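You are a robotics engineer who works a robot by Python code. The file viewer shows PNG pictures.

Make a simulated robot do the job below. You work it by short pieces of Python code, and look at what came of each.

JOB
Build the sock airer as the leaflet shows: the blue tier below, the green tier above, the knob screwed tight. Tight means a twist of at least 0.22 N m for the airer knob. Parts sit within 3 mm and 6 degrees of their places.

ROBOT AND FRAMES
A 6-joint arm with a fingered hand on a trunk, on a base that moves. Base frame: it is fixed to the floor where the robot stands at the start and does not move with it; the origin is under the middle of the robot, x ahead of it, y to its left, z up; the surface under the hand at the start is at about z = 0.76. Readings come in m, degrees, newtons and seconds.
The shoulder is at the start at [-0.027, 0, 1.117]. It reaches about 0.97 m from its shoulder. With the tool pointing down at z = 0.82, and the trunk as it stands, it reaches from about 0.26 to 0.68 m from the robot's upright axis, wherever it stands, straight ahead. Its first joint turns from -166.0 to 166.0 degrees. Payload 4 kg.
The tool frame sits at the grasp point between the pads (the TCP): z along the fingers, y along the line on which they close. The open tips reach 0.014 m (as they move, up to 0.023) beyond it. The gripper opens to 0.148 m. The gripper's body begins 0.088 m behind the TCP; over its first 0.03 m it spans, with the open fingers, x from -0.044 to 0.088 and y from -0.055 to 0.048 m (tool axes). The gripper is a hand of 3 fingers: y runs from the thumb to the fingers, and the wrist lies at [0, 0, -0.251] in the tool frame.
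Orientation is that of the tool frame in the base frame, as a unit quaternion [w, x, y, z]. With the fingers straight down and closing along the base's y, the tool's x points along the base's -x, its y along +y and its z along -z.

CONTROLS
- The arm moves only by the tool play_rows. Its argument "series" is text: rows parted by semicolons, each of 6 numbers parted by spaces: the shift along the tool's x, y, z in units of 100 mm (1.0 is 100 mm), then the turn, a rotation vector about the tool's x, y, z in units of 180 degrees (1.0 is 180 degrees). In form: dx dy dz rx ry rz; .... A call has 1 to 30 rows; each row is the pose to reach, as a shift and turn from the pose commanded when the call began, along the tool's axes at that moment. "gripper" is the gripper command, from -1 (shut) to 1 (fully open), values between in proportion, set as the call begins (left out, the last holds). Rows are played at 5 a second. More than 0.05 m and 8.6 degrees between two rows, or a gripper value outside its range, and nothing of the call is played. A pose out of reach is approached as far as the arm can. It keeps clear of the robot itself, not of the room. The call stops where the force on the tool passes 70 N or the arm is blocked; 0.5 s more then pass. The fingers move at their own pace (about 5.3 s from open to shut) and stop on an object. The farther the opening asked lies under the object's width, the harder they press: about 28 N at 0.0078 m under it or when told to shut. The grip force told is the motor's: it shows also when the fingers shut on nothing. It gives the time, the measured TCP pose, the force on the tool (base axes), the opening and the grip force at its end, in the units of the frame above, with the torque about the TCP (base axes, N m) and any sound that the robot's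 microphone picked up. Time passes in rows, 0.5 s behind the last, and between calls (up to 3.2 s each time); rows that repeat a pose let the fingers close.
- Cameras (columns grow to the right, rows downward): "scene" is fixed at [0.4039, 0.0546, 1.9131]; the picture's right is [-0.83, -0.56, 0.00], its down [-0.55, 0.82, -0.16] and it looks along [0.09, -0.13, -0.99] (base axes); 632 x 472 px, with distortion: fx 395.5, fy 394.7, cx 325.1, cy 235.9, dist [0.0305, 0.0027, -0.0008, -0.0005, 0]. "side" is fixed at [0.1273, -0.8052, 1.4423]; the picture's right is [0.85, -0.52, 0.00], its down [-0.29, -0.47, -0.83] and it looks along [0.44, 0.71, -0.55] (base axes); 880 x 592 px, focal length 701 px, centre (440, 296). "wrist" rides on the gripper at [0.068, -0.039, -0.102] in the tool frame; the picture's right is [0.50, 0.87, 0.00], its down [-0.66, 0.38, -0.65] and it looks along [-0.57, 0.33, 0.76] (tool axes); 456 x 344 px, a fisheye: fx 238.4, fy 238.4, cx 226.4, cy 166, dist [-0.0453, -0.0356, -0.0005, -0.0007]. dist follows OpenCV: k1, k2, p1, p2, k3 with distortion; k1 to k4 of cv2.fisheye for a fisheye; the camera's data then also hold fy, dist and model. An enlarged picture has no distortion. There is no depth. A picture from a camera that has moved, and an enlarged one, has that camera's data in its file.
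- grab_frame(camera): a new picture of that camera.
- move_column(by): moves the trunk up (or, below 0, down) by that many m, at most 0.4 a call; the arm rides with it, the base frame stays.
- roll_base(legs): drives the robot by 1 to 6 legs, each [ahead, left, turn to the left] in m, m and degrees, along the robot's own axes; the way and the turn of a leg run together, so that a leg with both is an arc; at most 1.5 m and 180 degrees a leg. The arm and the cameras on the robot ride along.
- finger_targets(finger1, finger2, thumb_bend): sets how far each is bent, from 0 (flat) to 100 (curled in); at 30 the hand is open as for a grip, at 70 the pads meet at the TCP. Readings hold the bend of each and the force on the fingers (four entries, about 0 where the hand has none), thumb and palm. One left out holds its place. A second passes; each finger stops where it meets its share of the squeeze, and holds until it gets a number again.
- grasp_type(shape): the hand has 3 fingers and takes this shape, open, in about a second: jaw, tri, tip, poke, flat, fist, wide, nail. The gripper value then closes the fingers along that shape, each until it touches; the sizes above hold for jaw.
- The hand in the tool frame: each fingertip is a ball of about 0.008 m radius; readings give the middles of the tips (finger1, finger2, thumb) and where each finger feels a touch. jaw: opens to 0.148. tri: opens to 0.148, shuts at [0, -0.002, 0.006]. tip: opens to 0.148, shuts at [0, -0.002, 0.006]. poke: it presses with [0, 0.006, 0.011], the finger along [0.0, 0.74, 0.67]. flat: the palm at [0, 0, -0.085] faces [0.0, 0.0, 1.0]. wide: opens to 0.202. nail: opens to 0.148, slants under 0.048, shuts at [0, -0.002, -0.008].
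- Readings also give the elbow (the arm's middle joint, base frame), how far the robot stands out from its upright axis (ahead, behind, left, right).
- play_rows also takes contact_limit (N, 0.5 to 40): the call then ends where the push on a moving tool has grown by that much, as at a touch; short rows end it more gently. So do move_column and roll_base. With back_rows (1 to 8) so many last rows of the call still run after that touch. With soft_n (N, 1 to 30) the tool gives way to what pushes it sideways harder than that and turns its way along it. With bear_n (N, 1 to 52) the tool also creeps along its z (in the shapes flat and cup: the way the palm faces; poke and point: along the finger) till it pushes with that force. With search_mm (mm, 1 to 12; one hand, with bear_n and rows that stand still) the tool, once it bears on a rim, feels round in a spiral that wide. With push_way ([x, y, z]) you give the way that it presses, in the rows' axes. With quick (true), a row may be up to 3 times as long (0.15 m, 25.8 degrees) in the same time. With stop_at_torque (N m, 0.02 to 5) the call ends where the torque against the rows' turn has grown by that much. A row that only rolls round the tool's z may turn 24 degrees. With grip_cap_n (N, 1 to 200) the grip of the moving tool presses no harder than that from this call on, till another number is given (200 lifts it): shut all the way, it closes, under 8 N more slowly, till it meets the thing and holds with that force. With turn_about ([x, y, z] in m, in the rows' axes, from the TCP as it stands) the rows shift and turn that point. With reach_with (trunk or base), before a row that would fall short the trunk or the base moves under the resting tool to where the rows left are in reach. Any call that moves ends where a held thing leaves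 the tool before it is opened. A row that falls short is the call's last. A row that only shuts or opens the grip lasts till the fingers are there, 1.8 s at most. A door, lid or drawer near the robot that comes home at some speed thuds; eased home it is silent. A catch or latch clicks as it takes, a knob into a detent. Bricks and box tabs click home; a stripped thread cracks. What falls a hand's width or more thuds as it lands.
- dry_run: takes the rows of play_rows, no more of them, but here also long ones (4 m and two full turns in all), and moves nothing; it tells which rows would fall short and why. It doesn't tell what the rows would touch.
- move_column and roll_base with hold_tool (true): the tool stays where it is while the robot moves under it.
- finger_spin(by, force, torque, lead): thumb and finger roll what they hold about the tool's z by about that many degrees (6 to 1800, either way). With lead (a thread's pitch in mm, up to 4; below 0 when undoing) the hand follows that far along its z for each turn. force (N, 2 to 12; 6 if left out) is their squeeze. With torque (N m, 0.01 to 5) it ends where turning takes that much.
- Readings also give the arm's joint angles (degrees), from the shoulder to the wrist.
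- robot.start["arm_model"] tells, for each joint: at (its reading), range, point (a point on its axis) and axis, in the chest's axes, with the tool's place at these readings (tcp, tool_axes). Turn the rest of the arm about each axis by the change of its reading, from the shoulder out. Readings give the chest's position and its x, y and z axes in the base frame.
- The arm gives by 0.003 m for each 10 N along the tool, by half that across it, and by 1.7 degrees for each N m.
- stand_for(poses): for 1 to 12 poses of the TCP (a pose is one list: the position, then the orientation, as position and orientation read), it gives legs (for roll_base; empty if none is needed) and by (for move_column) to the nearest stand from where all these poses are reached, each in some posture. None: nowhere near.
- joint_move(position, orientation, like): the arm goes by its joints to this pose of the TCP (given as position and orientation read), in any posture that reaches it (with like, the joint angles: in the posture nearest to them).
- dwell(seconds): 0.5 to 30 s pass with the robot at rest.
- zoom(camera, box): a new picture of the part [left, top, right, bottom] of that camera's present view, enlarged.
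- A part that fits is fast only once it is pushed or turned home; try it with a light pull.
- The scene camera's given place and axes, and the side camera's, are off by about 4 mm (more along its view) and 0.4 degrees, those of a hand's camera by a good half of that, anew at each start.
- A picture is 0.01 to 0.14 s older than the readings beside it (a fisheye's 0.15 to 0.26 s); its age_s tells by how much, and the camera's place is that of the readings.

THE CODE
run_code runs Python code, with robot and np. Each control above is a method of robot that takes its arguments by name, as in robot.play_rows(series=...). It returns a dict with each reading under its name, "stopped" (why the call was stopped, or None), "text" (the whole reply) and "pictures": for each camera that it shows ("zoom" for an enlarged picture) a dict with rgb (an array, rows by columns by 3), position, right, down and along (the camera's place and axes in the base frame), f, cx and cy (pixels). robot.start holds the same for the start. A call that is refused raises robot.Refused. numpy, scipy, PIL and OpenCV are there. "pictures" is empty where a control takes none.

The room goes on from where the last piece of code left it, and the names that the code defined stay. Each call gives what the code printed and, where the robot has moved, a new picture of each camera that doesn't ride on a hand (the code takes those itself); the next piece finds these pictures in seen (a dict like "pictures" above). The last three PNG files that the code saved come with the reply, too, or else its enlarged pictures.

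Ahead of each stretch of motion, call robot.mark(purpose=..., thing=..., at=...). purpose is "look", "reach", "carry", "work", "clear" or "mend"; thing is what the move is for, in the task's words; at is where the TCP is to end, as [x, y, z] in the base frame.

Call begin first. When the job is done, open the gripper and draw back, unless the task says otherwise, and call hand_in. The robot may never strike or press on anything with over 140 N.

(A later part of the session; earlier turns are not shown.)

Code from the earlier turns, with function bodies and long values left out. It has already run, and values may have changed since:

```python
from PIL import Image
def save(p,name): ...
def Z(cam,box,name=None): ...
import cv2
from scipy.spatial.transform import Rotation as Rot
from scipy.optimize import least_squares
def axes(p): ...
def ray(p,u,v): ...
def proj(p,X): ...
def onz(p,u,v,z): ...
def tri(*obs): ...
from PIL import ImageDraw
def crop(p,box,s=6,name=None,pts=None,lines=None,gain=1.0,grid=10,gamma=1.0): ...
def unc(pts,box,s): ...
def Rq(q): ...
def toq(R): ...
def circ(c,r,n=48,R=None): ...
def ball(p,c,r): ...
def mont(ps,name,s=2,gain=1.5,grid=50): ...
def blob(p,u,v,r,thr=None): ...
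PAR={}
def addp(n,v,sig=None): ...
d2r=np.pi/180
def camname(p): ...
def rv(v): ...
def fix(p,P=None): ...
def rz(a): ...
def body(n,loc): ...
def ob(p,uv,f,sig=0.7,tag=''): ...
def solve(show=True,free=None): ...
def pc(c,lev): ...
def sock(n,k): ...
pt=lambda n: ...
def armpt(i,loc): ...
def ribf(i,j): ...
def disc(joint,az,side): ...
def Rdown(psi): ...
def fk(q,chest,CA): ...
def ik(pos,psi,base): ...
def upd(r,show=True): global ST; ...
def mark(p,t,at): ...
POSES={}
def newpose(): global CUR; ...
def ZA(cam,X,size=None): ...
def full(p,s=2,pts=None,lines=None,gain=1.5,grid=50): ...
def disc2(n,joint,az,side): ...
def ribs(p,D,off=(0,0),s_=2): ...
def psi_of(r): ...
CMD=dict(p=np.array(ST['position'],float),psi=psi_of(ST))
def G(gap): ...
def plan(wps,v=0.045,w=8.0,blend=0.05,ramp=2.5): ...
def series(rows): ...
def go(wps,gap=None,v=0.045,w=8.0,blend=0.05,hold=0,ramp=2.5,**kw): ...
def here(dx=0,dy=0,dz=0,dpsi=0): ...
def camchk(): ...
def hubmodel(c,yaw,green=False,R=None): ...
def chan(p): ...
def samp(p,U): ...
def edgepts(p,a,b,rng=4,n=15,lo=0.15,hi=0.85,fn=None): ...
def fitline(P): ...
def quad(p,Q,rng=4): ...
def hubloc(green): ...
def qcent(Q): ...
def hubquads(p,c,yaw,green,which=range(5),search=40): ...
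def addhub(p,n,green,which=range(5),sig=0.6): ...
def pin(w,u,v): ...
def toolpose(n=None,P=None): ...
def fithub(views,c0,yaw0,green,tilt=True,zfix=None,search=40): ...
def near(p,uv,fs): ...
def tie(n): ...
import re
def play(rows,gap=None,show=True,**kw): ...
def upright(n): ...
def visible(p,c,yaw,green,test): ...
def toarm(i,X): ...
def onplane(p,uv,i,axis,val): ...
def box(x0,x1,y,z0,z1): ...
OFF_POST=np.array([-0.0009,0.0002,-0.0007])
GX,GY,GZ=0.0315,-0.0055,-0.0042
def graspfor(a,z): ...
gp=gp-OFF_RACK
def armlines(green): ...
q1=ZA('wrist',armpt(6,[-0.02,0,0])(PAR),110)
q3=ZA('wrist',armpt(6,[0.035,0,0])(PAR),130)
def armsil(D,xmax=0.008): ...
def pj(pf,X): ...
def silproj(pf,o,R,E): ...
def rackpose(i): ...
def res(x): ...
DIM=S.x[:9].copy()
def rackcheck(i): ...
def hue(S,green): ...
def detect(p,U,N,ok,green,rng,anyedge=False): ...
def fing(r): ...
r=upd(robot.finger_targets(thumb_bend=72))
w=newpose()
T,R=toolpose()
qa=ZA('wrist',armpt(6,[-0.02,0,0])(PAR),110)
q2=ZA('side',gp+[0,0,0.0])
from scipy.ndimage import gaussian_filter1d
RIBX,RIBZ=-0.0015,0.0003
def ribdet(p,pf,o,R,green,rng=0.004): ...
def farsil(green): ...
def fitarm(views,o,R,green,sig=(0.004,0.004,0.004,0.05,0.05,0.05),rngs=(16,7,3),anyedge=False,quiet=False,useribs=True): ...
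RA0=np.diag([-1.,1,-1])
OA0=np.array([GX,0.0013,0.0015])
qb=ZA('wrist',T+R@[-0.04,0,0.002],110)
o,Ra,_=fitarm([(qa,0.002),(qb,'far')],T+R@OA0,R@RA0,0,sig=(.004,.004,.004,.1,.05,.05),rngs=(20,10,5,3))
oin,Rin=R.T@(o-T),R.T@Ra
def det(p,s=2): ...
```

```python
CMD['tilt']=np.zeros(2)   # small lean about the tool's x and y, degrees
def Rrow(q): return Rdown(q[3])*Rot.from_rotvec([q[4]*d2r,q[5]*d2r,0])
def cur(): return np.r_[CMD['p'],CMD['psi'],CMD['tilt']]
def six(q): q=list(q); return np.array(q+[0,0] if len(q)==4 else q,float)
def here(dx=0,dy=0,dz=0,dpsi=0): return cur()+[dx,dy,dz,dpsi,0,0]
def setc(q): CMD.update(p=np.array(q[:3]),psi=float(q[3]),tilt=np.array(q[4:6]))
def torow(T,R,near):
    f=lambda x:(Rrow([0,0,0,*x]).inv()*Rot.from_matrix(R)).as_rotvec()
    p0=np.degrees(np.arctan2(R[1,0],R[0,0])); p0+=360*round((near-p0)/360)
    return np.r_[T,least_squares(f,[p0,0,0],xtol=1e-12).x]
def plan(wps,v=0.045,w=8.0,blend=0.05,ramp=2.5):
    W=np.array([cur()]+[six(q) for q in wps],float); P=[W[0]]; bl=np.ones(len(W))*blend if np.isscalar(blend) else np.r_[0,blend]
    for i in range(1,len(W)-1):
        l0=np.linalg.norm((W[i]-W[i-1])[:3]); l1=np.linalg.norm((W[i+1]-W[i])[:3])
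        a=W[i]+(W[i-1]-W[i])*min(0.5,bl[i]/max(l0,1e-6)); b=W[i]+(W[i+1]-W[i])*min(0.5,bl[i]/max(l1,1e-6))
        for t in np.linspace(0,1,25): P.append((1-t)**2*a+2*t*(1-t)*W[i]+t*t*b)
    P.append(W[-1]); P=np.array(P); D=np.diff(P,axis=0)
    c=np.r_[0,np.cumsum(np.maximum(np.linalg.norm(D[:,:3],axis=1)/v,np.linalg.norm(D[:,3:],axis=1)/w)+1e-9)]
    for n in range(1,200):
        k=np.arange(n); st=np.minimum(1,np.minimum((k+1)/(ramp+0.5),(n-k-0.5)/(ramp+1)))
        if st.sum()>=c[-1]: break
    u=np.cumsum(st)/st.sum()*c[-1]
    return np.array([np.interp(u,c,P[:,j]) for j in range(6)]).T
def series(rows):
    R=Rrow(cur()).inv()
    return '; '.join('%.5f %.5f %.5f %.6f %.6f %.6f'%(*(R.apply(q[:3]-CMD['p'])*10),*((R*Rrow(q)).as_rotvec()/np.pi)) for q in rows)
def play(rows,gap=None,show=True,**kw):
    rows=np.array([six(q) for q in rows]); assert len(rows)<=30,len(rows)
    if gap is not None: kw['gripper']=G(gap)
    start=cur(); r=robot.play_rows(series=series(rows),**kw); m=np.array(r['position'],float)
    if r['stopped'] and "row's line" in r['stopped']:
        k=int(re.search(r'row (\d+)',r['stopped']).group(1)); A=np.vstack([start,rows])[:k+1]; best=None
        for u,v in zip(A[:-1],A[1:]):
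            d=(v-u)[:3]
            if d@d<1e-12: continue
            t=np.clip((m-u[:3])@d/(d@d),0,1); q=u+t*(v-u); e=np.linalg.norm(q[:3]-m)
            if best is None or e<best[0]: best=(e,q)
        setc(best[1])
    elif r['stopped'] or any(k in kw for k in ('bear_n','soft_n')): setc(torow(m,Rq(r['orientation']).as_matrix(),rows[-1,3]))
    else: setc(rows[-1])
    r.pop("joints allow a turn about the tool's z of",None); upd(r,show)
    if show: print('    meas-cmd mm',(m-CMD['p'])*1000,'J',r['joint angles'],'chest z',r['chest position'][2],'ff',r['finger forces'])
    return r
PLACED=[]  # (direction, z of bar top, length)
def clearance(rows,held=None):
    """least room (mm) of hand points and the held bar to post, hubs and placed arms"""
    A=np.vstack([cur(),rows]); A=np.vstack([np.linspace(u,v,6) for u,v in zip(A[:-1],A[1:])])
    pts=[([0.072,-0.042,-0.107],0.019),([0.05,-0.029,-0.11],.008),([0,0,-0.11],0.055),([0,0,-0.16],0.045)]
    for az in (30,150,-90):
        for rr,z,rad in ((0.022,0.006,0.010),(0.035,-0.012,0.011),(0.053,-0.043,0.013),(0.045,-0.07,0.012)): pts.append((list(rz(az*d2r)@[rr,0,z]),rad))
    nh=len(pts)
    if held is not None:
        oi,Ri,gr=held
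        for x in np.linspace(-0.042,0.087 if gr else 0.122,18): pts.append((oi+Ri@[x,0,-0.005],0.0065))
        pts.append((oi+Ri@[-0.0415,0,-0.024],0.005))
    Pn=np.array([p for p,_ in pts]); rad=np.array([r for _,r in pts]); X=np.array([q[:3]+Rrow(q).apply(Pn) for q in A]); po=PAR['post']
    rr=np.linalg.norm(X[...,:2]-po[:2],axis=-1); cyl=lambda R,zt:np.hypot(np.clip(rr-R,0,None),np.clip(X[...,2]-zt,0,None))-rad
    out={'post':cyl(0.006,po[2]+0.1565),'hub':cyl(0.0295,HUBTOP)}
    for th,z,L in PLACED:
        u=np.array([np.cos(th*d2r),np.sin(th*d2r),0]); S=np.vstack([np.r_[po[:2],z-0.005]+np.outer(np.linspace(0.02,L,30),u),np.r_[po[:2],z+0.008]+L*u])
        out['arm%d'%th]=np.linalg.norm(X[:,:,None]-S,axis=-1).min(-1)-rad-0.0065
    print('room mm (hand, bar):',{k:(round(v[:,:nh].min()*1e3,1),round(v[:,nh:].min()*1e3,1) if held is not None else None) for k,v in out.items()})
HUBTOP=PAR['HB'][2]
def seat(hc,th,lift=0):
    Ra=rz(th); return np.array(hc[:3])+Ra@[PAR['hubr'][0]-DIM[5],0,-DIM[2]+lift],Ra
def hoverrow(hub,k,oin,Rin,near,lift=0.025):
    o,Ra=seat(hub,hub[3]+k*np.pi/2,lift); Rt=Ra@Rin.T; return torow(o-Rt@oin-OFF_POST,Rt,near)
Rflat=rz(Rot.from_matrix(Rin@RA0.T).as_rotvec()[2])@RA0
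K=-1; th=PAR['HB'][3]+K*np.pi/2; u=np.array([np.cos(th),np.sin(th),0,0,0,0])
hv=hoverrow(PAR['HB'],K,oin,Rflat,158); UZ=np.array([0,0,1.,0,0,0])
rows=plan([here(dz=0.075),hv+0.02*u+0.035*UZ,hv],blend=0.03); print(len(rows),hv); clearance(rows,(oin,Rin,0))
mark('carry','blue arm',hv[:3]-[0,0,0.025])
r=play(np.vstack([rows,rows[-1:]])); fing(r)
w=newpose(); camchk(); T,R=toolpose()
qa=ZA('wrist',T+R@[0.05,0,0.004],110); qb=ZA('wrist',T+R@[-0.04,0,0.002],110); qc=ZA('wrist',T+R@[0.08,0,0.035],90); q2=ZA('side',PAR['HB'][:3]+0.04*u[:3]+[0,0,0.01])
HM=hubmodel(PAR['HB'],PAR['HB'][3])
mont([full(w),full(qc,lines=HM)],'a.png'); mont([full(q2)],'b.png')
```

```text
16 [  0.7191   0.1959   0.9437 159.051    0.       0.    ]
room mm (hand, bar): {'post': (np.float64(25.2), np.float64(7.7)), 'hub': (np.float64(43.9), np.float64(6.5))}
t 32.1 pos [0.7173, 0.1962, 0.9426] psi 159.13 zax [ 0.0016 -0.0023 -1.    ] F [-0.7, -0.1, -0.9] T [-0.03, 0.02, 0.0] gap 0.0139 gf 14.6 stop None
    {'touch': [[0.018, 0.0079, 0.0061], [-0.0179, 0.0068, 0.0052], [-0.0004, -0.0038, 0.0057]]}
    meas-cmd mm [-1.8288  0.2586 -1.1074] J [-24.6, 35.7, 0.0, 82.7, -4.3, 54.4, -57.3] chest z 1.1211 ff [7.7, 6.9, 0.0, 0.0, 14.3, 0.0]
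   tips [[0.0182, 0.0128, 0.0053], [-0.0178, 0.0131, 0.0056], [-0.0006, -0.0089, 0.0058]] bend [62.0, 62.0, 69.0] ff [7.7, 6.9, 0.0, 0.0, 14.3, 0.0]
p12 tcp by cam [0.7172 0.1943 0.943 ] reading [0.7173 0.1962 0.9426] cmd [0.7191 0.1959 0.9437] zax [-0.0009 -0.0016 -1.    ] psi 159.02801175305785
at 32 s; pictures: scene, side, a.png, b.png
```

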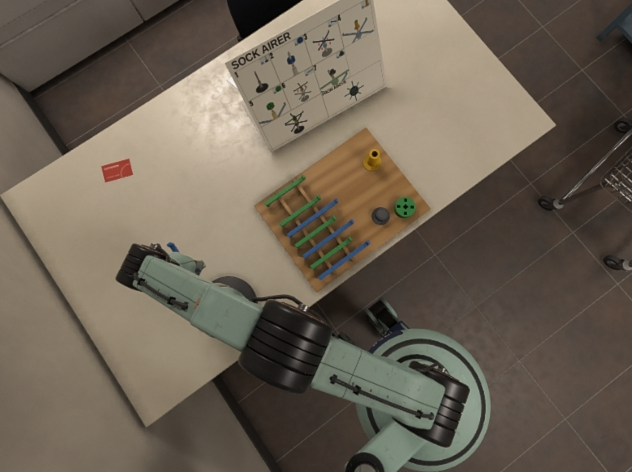

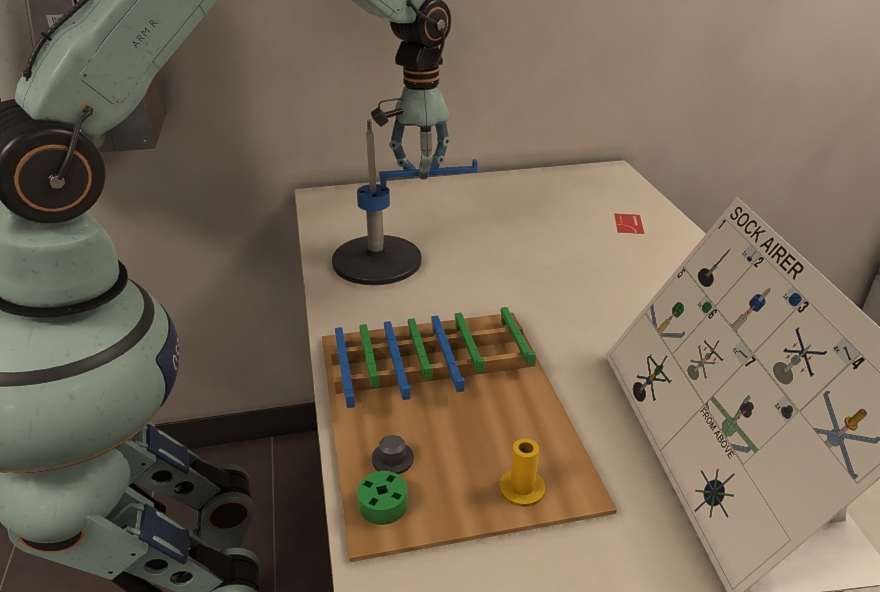

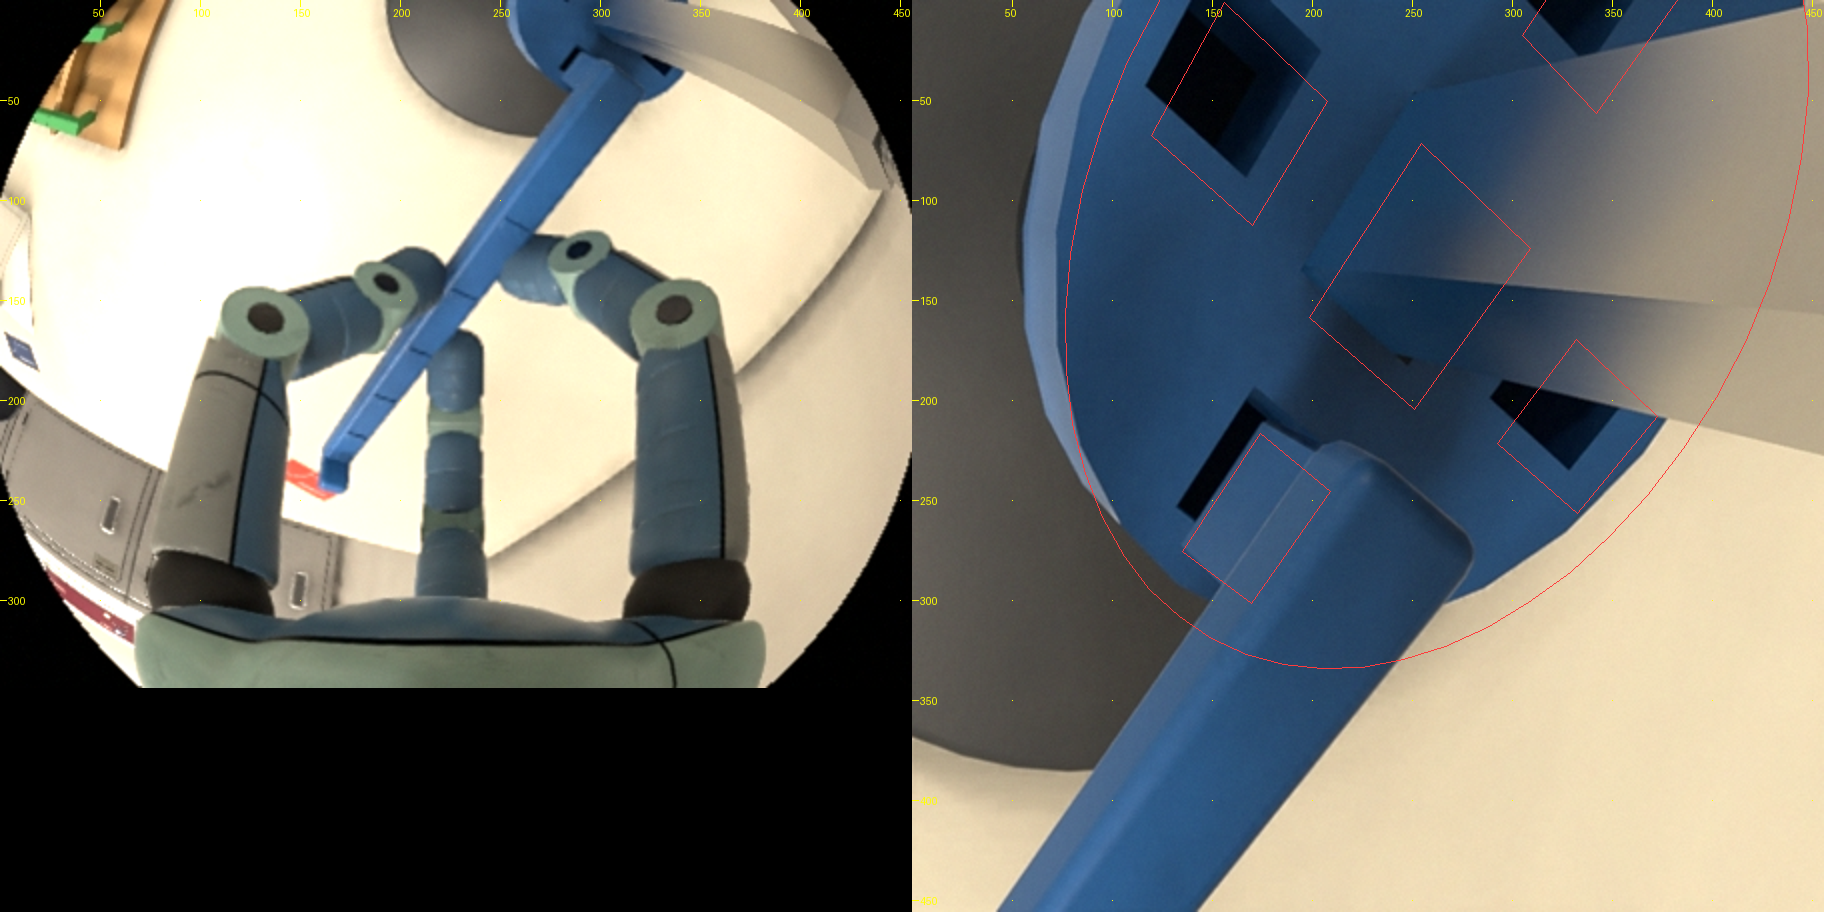

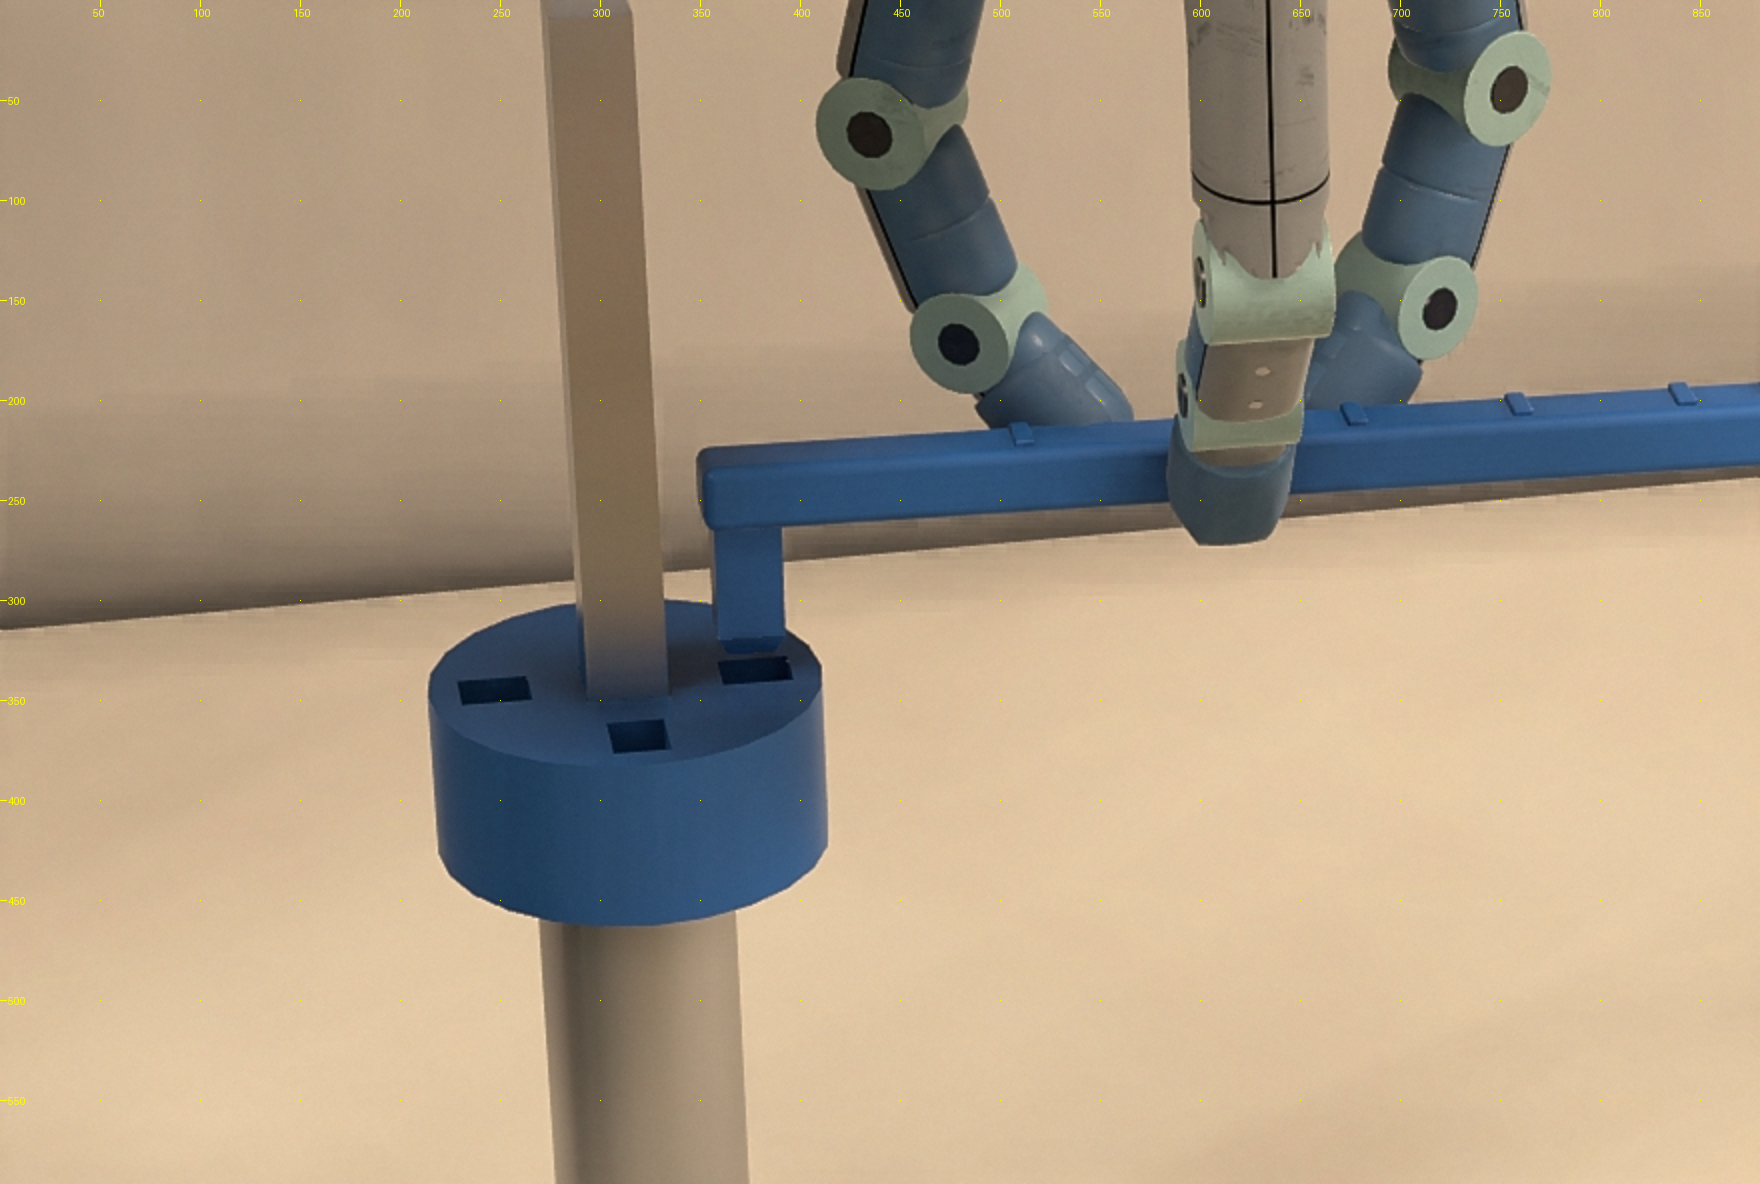

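```python
def hullmask(pf,U,Xs,margin):
    A=np.array([pf['right'],pf['down'],pf['along']]); m=np.zeros(len(U),bool)
    for X in Xs:
        X=X[((X-pf['position'])@A[2])>0.01]
        if len(X)<3: continue
        h=cv2.convexHull(np.float32(pj(pf,X))); m|=np.array([cv2.pointPolygonTest(h,(float(a),float(b)),True)>-margin for a,b in U])
    return m
def boxpts(o,R,x0,x1,y,z0,z1,n=2): return o+np.array([[x,sy*y,z] for x in np.linspace(x0,x1,n) for sy in(-1,1) for z in(z0,z1)])@R.T
def armocc(o,R,peg=True): return [boxpts(o,R,-0.048,0.02,0.006,0,-0.0097,6)]+([boxpts(o,R,-0.0466,-0.0366,0.004,-0.0097,-0.029)] if peg else [])
def sockE():
    E=[]
    for k in range(4):
        M=rz(k*np.pi/2); c=np.array([PAR['hubr'][0],0,0])
        for n,hn,ht in (((1,0,0),.00523,.0042),((-1,0,0),.00523,.0042),((0,1,0),.00423,.0052),((0,-1,0),.00423,.0052)):
            n=np.array(n,float); t=np.array([-n[1],n[0],0])
            for a in np.linspace(-.85,.85,12): E.append(np.r_[M@(c+n*hn+t*ht*a),M@n,k])
    return np.array(E)
def sockproj(pf,hub,E):
    M=rz(hub[3]); X=hub[:3]+E[:,:3]@M.T; n=E[:,3:6]@M.T; U=pj(pf,X); t=pj(pf,X+1e-4*np.cross(n,[0,0,1]))-U; t/=np.linalg.norm(t,axis=1)[:,None]
    N=np.c_[-t[:,1],t[:,0]]; N*=np.sign((N*(pj(pf,X+1e-4*n)-U)).sum(1))[:,None]
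    v=pf['position']-X; return U,N,(v*n).sum(1)/np.linalg.norm(v,axis=1)
def sockdet(p,pf,hub,occ,green,rng,search=0,filled=()):
    E=sockE(); U,N,c=sockproj(pf,hub,E); ch=1 if green else 2; H,W=p['rgb'].shape[:2]; po=PAR['post']
    post=[np.r_[hub[:2],0]+np.array([[a,b,z] for a in(-.006,.006) for b in(-.006,.006) for z in np.linspace(hub[2],po[2]+0.1565,12)])@rz(po[3]).T]
    for k in filled: post+=armocc(*seat(hub,hub[3]+k*np.pi/2),False)
    ok=~hullmask(pf,U,post,4)&~np.isin(E[:,6],[k%4 for k in filled]); d=np.zeros(2)
    if search:
        k=ok&(c>-0.01); D=np.stack(np.meshgrid(np.arange(-search,search+1),np.arange(-search,search+1)),-1).reshape(-1,1,2)
        f=lambda V:np.log(samp(p,V)[...,ch]+6); sc=np.clip(f(U[k]+2*N[k]+D)-f(U[k]-2*N[k]+D),-.3,1.0).mean(1); d=D[np.argmax(sc),0]; U=U+d
    ok&=~hullmask(pf,U,occ,3.5)&(U[:,0]>5)&(U[:,0]<W-6)&(U[:,1]>5)&(U[:,1]<H-6)
    if rng>2.5: ok&=(c>-0.01)|(c<-0.3)
    else: ok&=(c>-0.003)|(c<-0.06)
    off=np.arange(-rng-.5,rng+.51,0.25); S=samp(p,U[:,None]+off[None,:,None]*N[:,None])[...,ch]; g=S[:,4:]-S[:,:-4]; o=off[2:-2]; k=np.argmax(g,1); out=np.zeros(len(U))
    for i in np.nonzero(ok)[0]:
        if g[i,k[i]]<4 or k[i] in(0,len(o)-1): ok[i]=False; continue
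        sl=slice(max(k[i]-5,0),k[i]+6); wv=np.clip(g[i,sl]-0.6*g[i,k[i]],0,None); out[i]=o[sl]@wv/wv.sum()
    return E[ok],(U+out[:,None]*N)[ok],N[ok]
def align(hubn,K,oin,Rin,green,pics,filled=(),useside=True):
    """joint fit of hand pose, hub pose and the bar in the hand"""
    qa,qb,qc,q2=pics; n=CUR; PAR[n]=np.zeros(6); T,R=toolpose(); hub0=PAR[hubn].copy()
    Tm=0.5*(CMD['p']+OFF_POST)+0.25*(T+POSES[n]['T']); e0=np.r_[Tm-T,0.6*Rot.from_matrix(Rrow(cur()).as_matrix()@R.T).as_rotvec()]
    sig=np.r_[[.0012]*3,[.15*d2r]*2,.3*d2r,[.0004,.0004,.0001,1*d2r],[.001]*3,[2*d2r]*3]; x=np.zeros(16); piv=np.array([GX,0,-0.005])
    def un(x):
        P=dict(PAR); P[n]=e0+x[:6]; T,R=toolpose(n,P); Ri=Rin@rv(x[13:]); oi=oin+Rin@(x[10:13]+piv)-Ri@piv
        return P,T,R,hub0+x[6:10],oi,Ri
    AV=[(qa,armsil(DIM,0.002)),(qb,farsil(green))]+([(q2,np.vstack([armsil(DIM,-0.012),farsil(green)]))] if useside else [])
    for it,(ra,rs) in enumerate([(14,4),(6,3),(3,2),(2.5,2)]):
        P,T,R,hub,oi,Ri=un(x); o,Ra=T+R@oi,R@Ri; DA=[];DS=[];RB=[]
        for p in pics: p['_det']=np.zeros((0,2))
        for p,E in AV:
            pf=fix(p,P); U,N,ok0=silproj(pf,o,Ra,E); Q,ok=detect(p,U,N,ok0.copy(),green,ra)
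            if it>=2 and p is qa:
                k=ok0&~ok&(E[:,10]>0)&~((E[:,10]>1)&hullmask(pf,U,armocc(o,Ra,False),3))&~((E[:,10]==1)&hullmask(pf,U,armocc(o,Ra)[1:],3)); Q2,ok2=detect(p,U,N,k,green,ra+2*(it==2),True); Q[ok2]=Q2[ok2]; ok|=ok2
            if ok.any(): DA.append((p,E[ok],Q[ok],N[ok])); p['_det']=np.vstack([p['_det'],Q[ok]])
            if p is not q2: RB+=[(p,)+b for b in ribdet(p,pf,o,Ra,green,0.005 if it<2 else 0.002)]
        for p in (qc,q2):
            E,Q,N=sockdet(p,fix(p,P),hub,armocc(o,Ra),green,rs,30 if it==0 and p is qc else 0,filled)
            if len(E): DS.append((p,E,Q,N)); p['_det']=np.vstack([p['_det'],Q])
        def res(x,parts=False):
            P,T,R,hub,oi,Ri=un(x); o,Ra=T+R@oi,R@Ri; F={id(p):fix(p,P) for p in pics}
            L=[((silproj(F[id(p)],o,Ra,E)[0]-Q)*N).sum(1)/(1.0 if p is q2 else .6) for p,E,Q,N in DA]+[((sockproj(F[id(p)],hub,E)[0]-Q)*N).sum(1)/(1.0 if p is q2 else .6) for p,E,Q,N in DS]+[np.repeat([(pj(F[id(p)],(o+Ra@L_)[None])[0]-Q)@N/0.6 for p,L_,Q,N,j in RB],4)]
            return L if parts else np.r_[np.concatenate(L),x/sig]
        S=least_squares(res,x,x_scale=sig,loss='soft_l1' if it<2 else 'cauchy',max_nfev=30); x=S.x
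    P,T,R,hub,oi,Ri=un(x); FITP[n]=P[n]; o,Ra=T+R@oi,R@Ri; os_,Rs=seat(hub,hub[3]+K*np.pi/2); pegl=np.array([DIM[5],0,-0.0277])
    print('  n/med',[(len(v),round(float(np.median(np.abs(v))),2)) for v in res(x,True) if len(v)],'hand-cmd mm',(T-CMD['p'])*1e3,'hub d',x[6:9]*1e3,'%.2f deg'%(x[9]/d2r),'slip',x[10:13]*1e3,x[13:]/d2r)
    e=Rs.T@(o+Ra@pegl-os_-Rs@pegl); ang=Rot.from_matrix(Rs.T@Ra).as_rotvec()/d2r
    print('  peg off (radial, across, up) mm',e*1e3,'roll pitch yaw',ang); PAR.pop(n)
    return dict(T=T,R=R,hub=hub,oi=oi,Ri=Ri,o=o,Ra=Ra,os=os_,Rs=Rs,e=e,ang=ang)
FITP={}
A1=align('HB',K,oin,Rin,0,(qa,qb,qc,q2),useside=False)
A1=align('HB',K,oin,Rin,0,(qa,qb,qc,q2))
mont([det(qa),det(qc)],'a.png'); mont([det(q2)],'b.png')
```

```text
n/med [(70, 0.15), (20, 0.05), (81, 0.15), (143, 0.1), (20, 0.16)] hand-cmd mm [ 0.8972 -0.6657  2.8533] hub d [-0.0529  0.0398 -0.0038] -0.03 deg slip [0.08   0.0333 0.4276] [-2.6018  0.6035 -0.0455]
  peg off (radial, across, up) mm [ 1.8527 -1.518  29.8472] roll pitch yaw [-3.4144  0.7038  0.027 ]
  n/med [(48, 0.46), (20, 0.23), (85, 0.17), (37, 0.2), (144, 0.12), (20, 0.54)] hand-cmd mm [ 0.6543  2.6152 -4.4459] hub d [-0.081   0.0513  0.0082] -0.03 deg slip [-0.8928 -0.4692  1.7119] [-1.794   1.1856  0.2221]
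  peg off (radial, across, up) mm [-0.4767  0.1862 23.9323] roll pitch yaw [-3.9265  0.765   0.3825]
at 32 s; pictures: a.png, b.png
```

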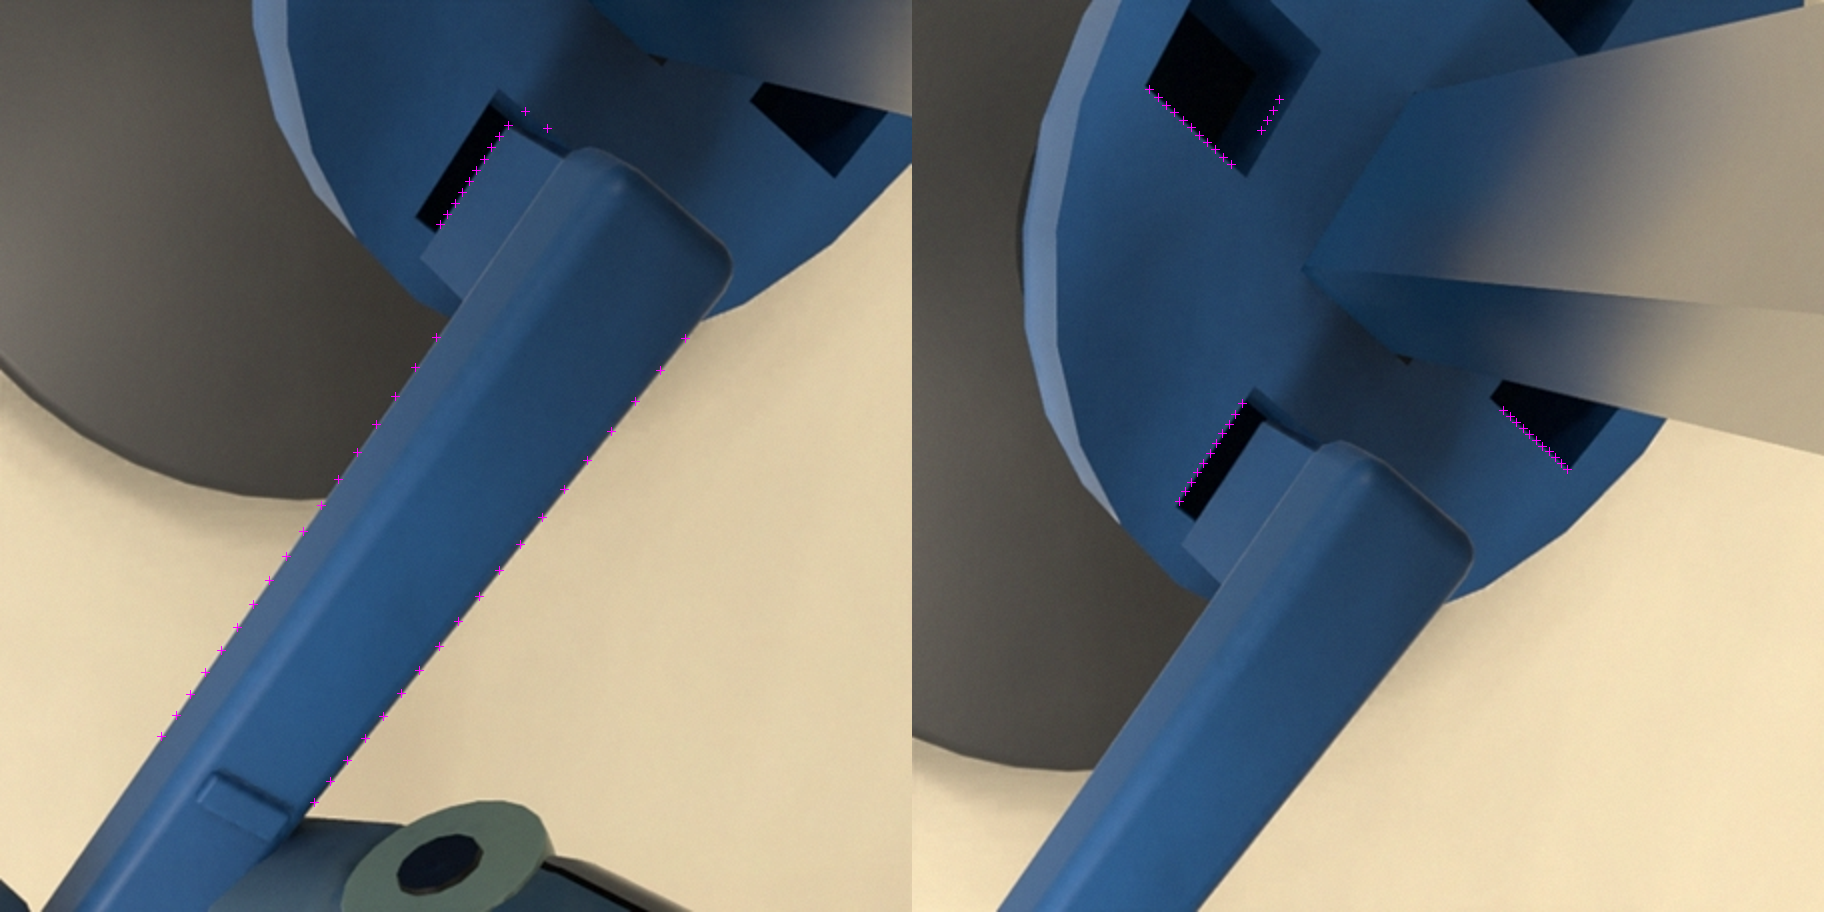

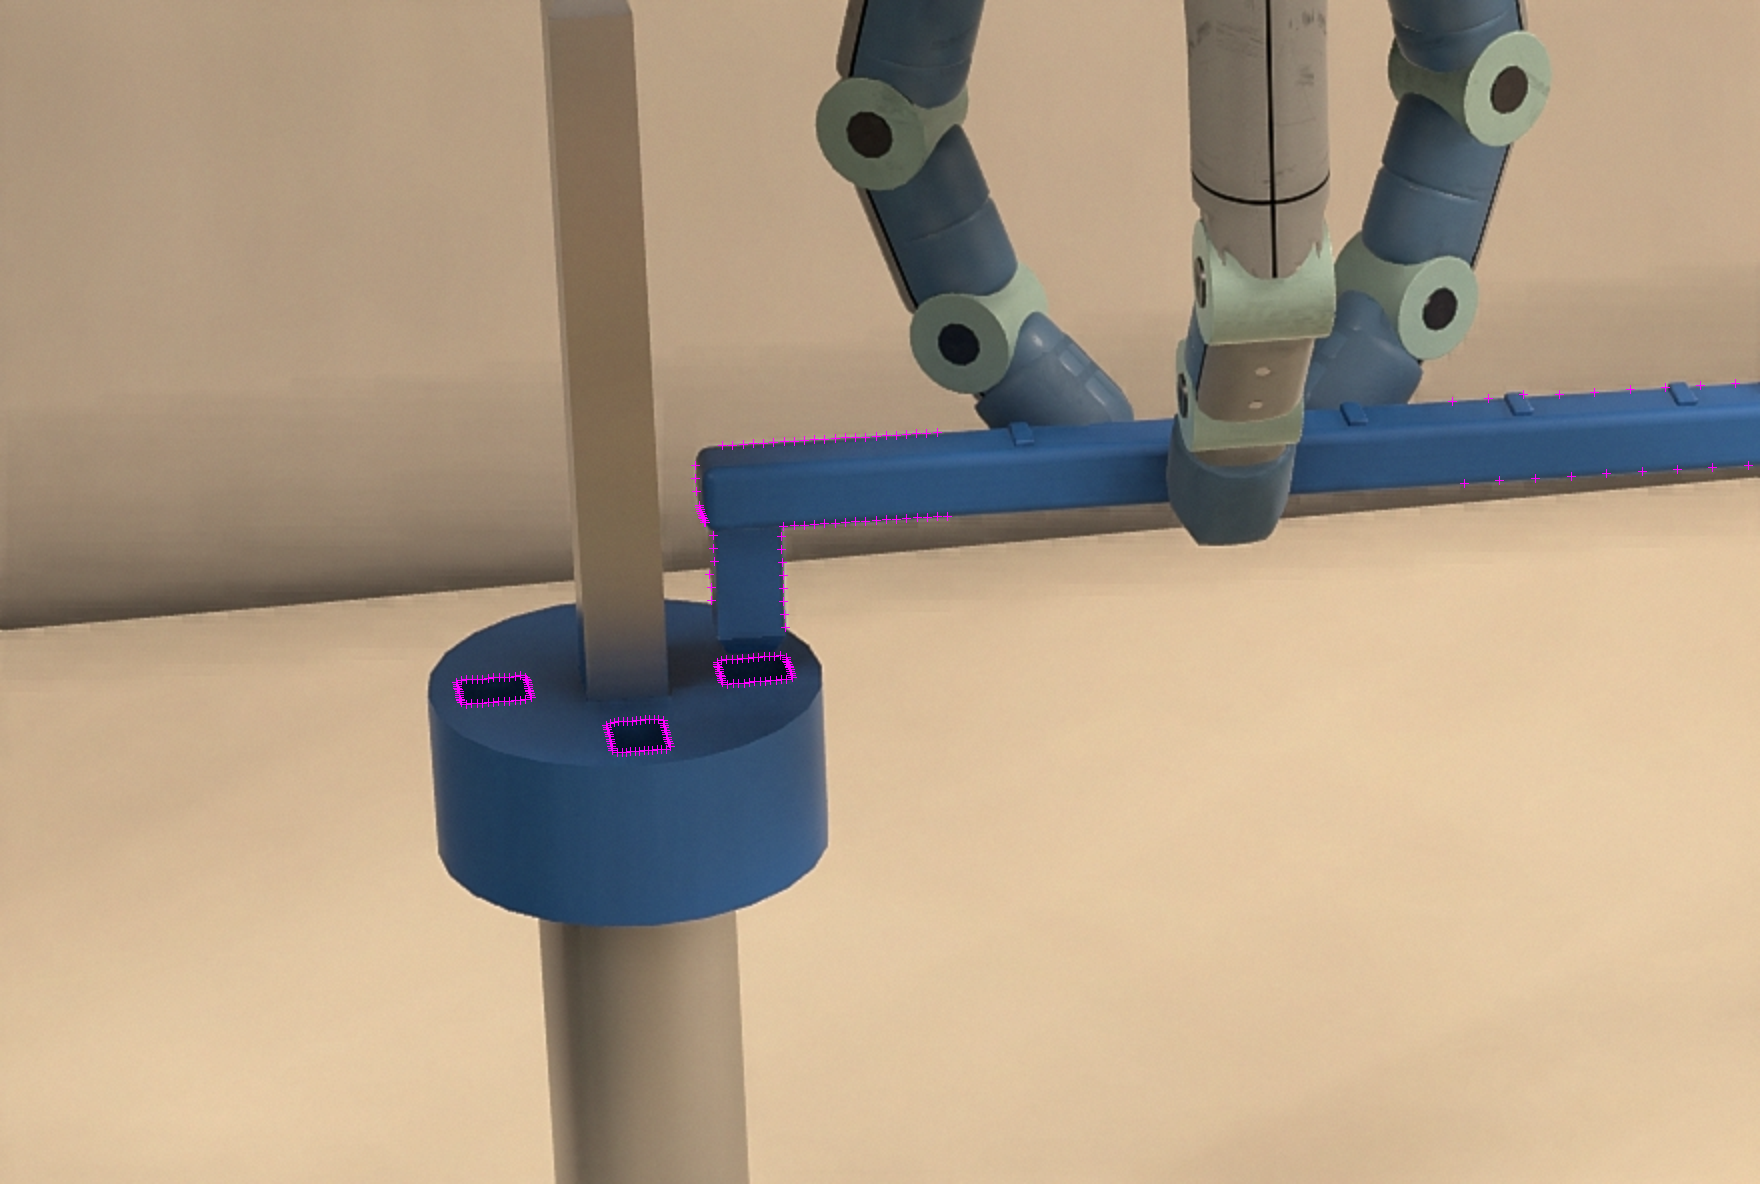

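```python
def hoverpics(hub,K):
    w=newpose(); T,R=toolpose(); th=hub[3]+K*np.pi/2
    return (ZA('wrist',T+R@[0.05,0,0.004],110),ZA('wrist',T+R@[-0.04,0,0.002],110),ZA('wrist',T+R@[0.08,0,0.035],110),ZA('side',hub[:3]+0.04*np.array([np.cos(th),np.sin(th),0.25])))
pics=hoverpics(PAR['HB'],K); camchk(); print([p['age_s'] for p in pics], np.abs(pics[0]['rgb'].astype(float)-qa['rgb']).mean())
A1=align('HB',K,oin,Rin,0,pics,useside=False)
A1=align('HB',K,oin,Rin,0,pics)
mont([det(pics[0]),det(pics[2])],'a.png')
```

```text
p13 tcp by cam [0.7172 0.1943 0.943 ] reading [0.7173 0.1962 0.9426] cmd [0.7191 0.1959 0.9437] zax [-0.0009 -0.0016 -1.    ] psi 159.02801175305785
[0.23, 0.23, 0.23, 0.028] 1.0853018877603364
  n/med [(70, 0.14), (20, 0.05), (98, 0.12), (143, 0.1), (20, 0.13)] hand-cmd mm [ 0.8968 -0.6554  2.7215] hub d [-0.0534  0.0428 -0.0054] -0.02 deg slip [0.0773 0.0298 0.4343] [-2.6022  0.5887 -0.0523]
  peg off (radial, across, up) mm [ 1.8463 -1.5058 29.7203] roll pitch yaw [-3.3798  0.7016  0.0239]
  n/med [(47, 0.47), (20, 0.24), (84, 0.16), (33, 0.1), (143, 0.12), (20, 0.51)] hand-cmd mm [ 0.6397  2.567  -4.4447] hub d [-0.0822  0.0516  0.0057] -0.04 deg slip [-0.9025 -0.4823  1.7375] [-1.7726  1.1823  0.2222]
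  peg off (radial, across, up) mm [-0.4819  0.135  23.9619] roll pitch yaw [-3.9021  0.7653  0.3921]
at 32 s; pictures: a.png
```

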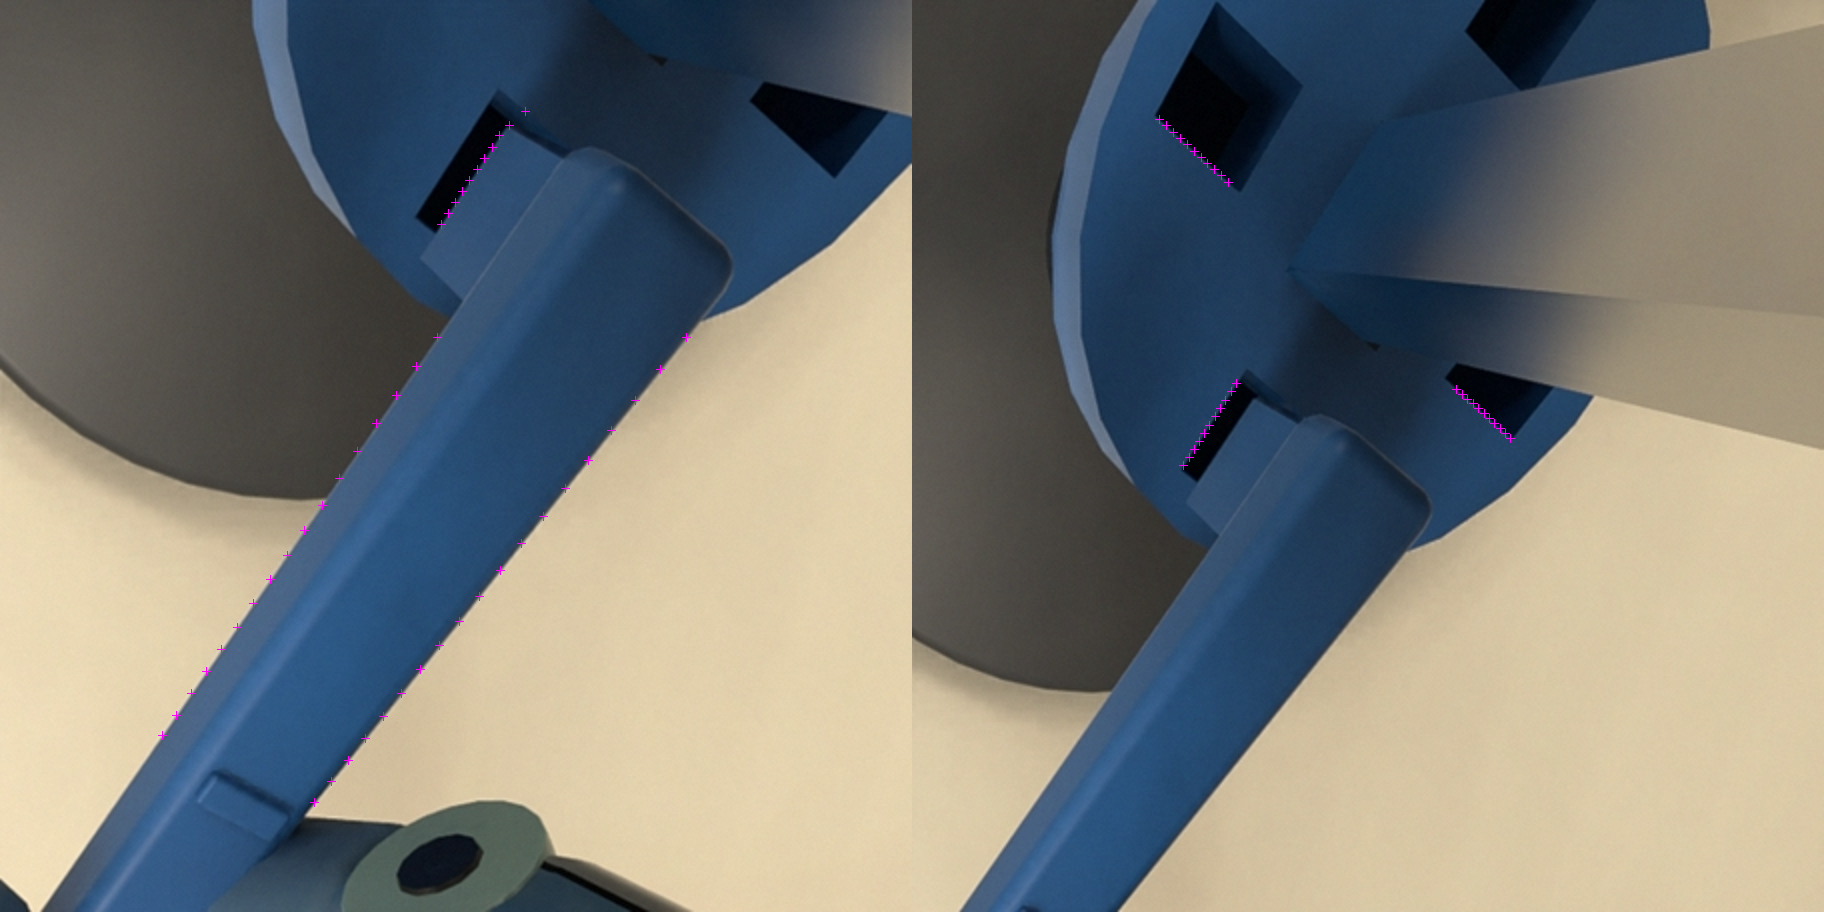

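```python
r=upd(robot.dwell(seconds=0.5))
pics=hoverpics(PAR['HB'],K); camchk(); print(np.abs(pics[0]['rgb'].astype(float)-qa['rgb']).mean())
A1=align('HB',K,oin,Rin,0,pics,useside=False)
A1=align('HB',K,oin,Rin,0,pics)
def crop(p,box,s=6,name=None,pts=None,lines=None,gain=1.0,grid=10,gamma=1.0):
    im=np.clip(255*(np.asarray(p['rgb']).astype(float)*gain/255)**gamma,0,255).astype(np.uint8); l,t,r,b=box
    I=Image.fromarray(im).crop(box).resize(((r-l)*s,(b-t)*s),Image.BICUBIC); d=ImageDraw.Draw(I)
    f=lambda u,v:(int(round((u-l+0.5)*s-0.5)),int(round((v-t+0.5)*s-0.5)))
    if grid:
        for u in range((l//grid+1)*grid,r,grid): x=f(u,0)[0]; d.line([x,0,x,6],fill=(255,255,0)); d.text((x-8,7),str(u),fill=(255,255,0))
        for v in range((t//grid+1)*grid,b,grid): y=f(0,v)[1]; d.line([0,y,6,y],fill=(255,255,0)); d.text((8,y-5),str(v),fill=(255,255,0))
    for L in (lines if lines is not None else []): d.line([f(*q) for q in np.clip(L,-1e4,1e4)],fill=(255,60,60))
    for q in (pts if pts is not None else []): x,y=f(*np.clip(q,-1e4,1e4)); d.rectangle([x-1,y-1,x+1,y+1],fill=(255,0,255))
    if name: I.save(name)
    return I
mont([det(pics[0]),det(pics[2])],'a.png')
```

```text
t 32.6 pos [0.7173, 0.1963, 0.9426] psi 159.02 zax [ 0.  0. -1.] F [-0.7, 0.6, -0.5] T [0.01, -0.01, -0.01] gap 0.0139 gf 14.7 stop None
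    {'mean force': [0.09, -0.23, 0.02], 'touch': [[0.0181, 0.0087, 0.0057], [-0.0177, 0.0075, 0.0061], [-0.0001, -0.0037, 0.0057]]}
p14 tcp by cam [0.7173 0.1944 0.9431] reading [0.7173 0.1963 0.9426] cmd [0.7191 0.1959 0.9437] zax [-0.0008 -0.001  -1.    ] psi 159.00068968781676
4.71464296706679
  n/med [(67, 0.2), (20, 0.05), (93, 0.13), (142, 0.1), (20, 0.15)] hand-cmd mm [-1.9779 -0.6499 -1.2893] hub d [-0.0509  0.0415 -0.0066] -0.01 deg slip [0.0817 0.0313 0.4284] [-2.4482  0.586  -0.0528]
  peg off (radial, across, up) mm [-0.8471 -2.4223 25.7422] roll pitch yaw [-3.2056  0.7363 -0.0332]
  n/med [(67, 0.22), (20, 0.04), (83, 0.2), (93, 0.15), (142, 0.1), (20, 0.05)] hand-cmd mm [-1.9984 -0.6036 -1.4203] hub d [-0.0571  0.043  -0.0141] 0.02 deg slip [0.0795 0.0497 0.386 ] [-2.5071  0.5231 -0.0808]
  peg off (radial, across, up) mm [-0.8518 -2.3708 25.4837] roll pitch yaw [-3.2177  0.6639 -0.071 ]
at 33 s; pictures: scene, side, a.png
```

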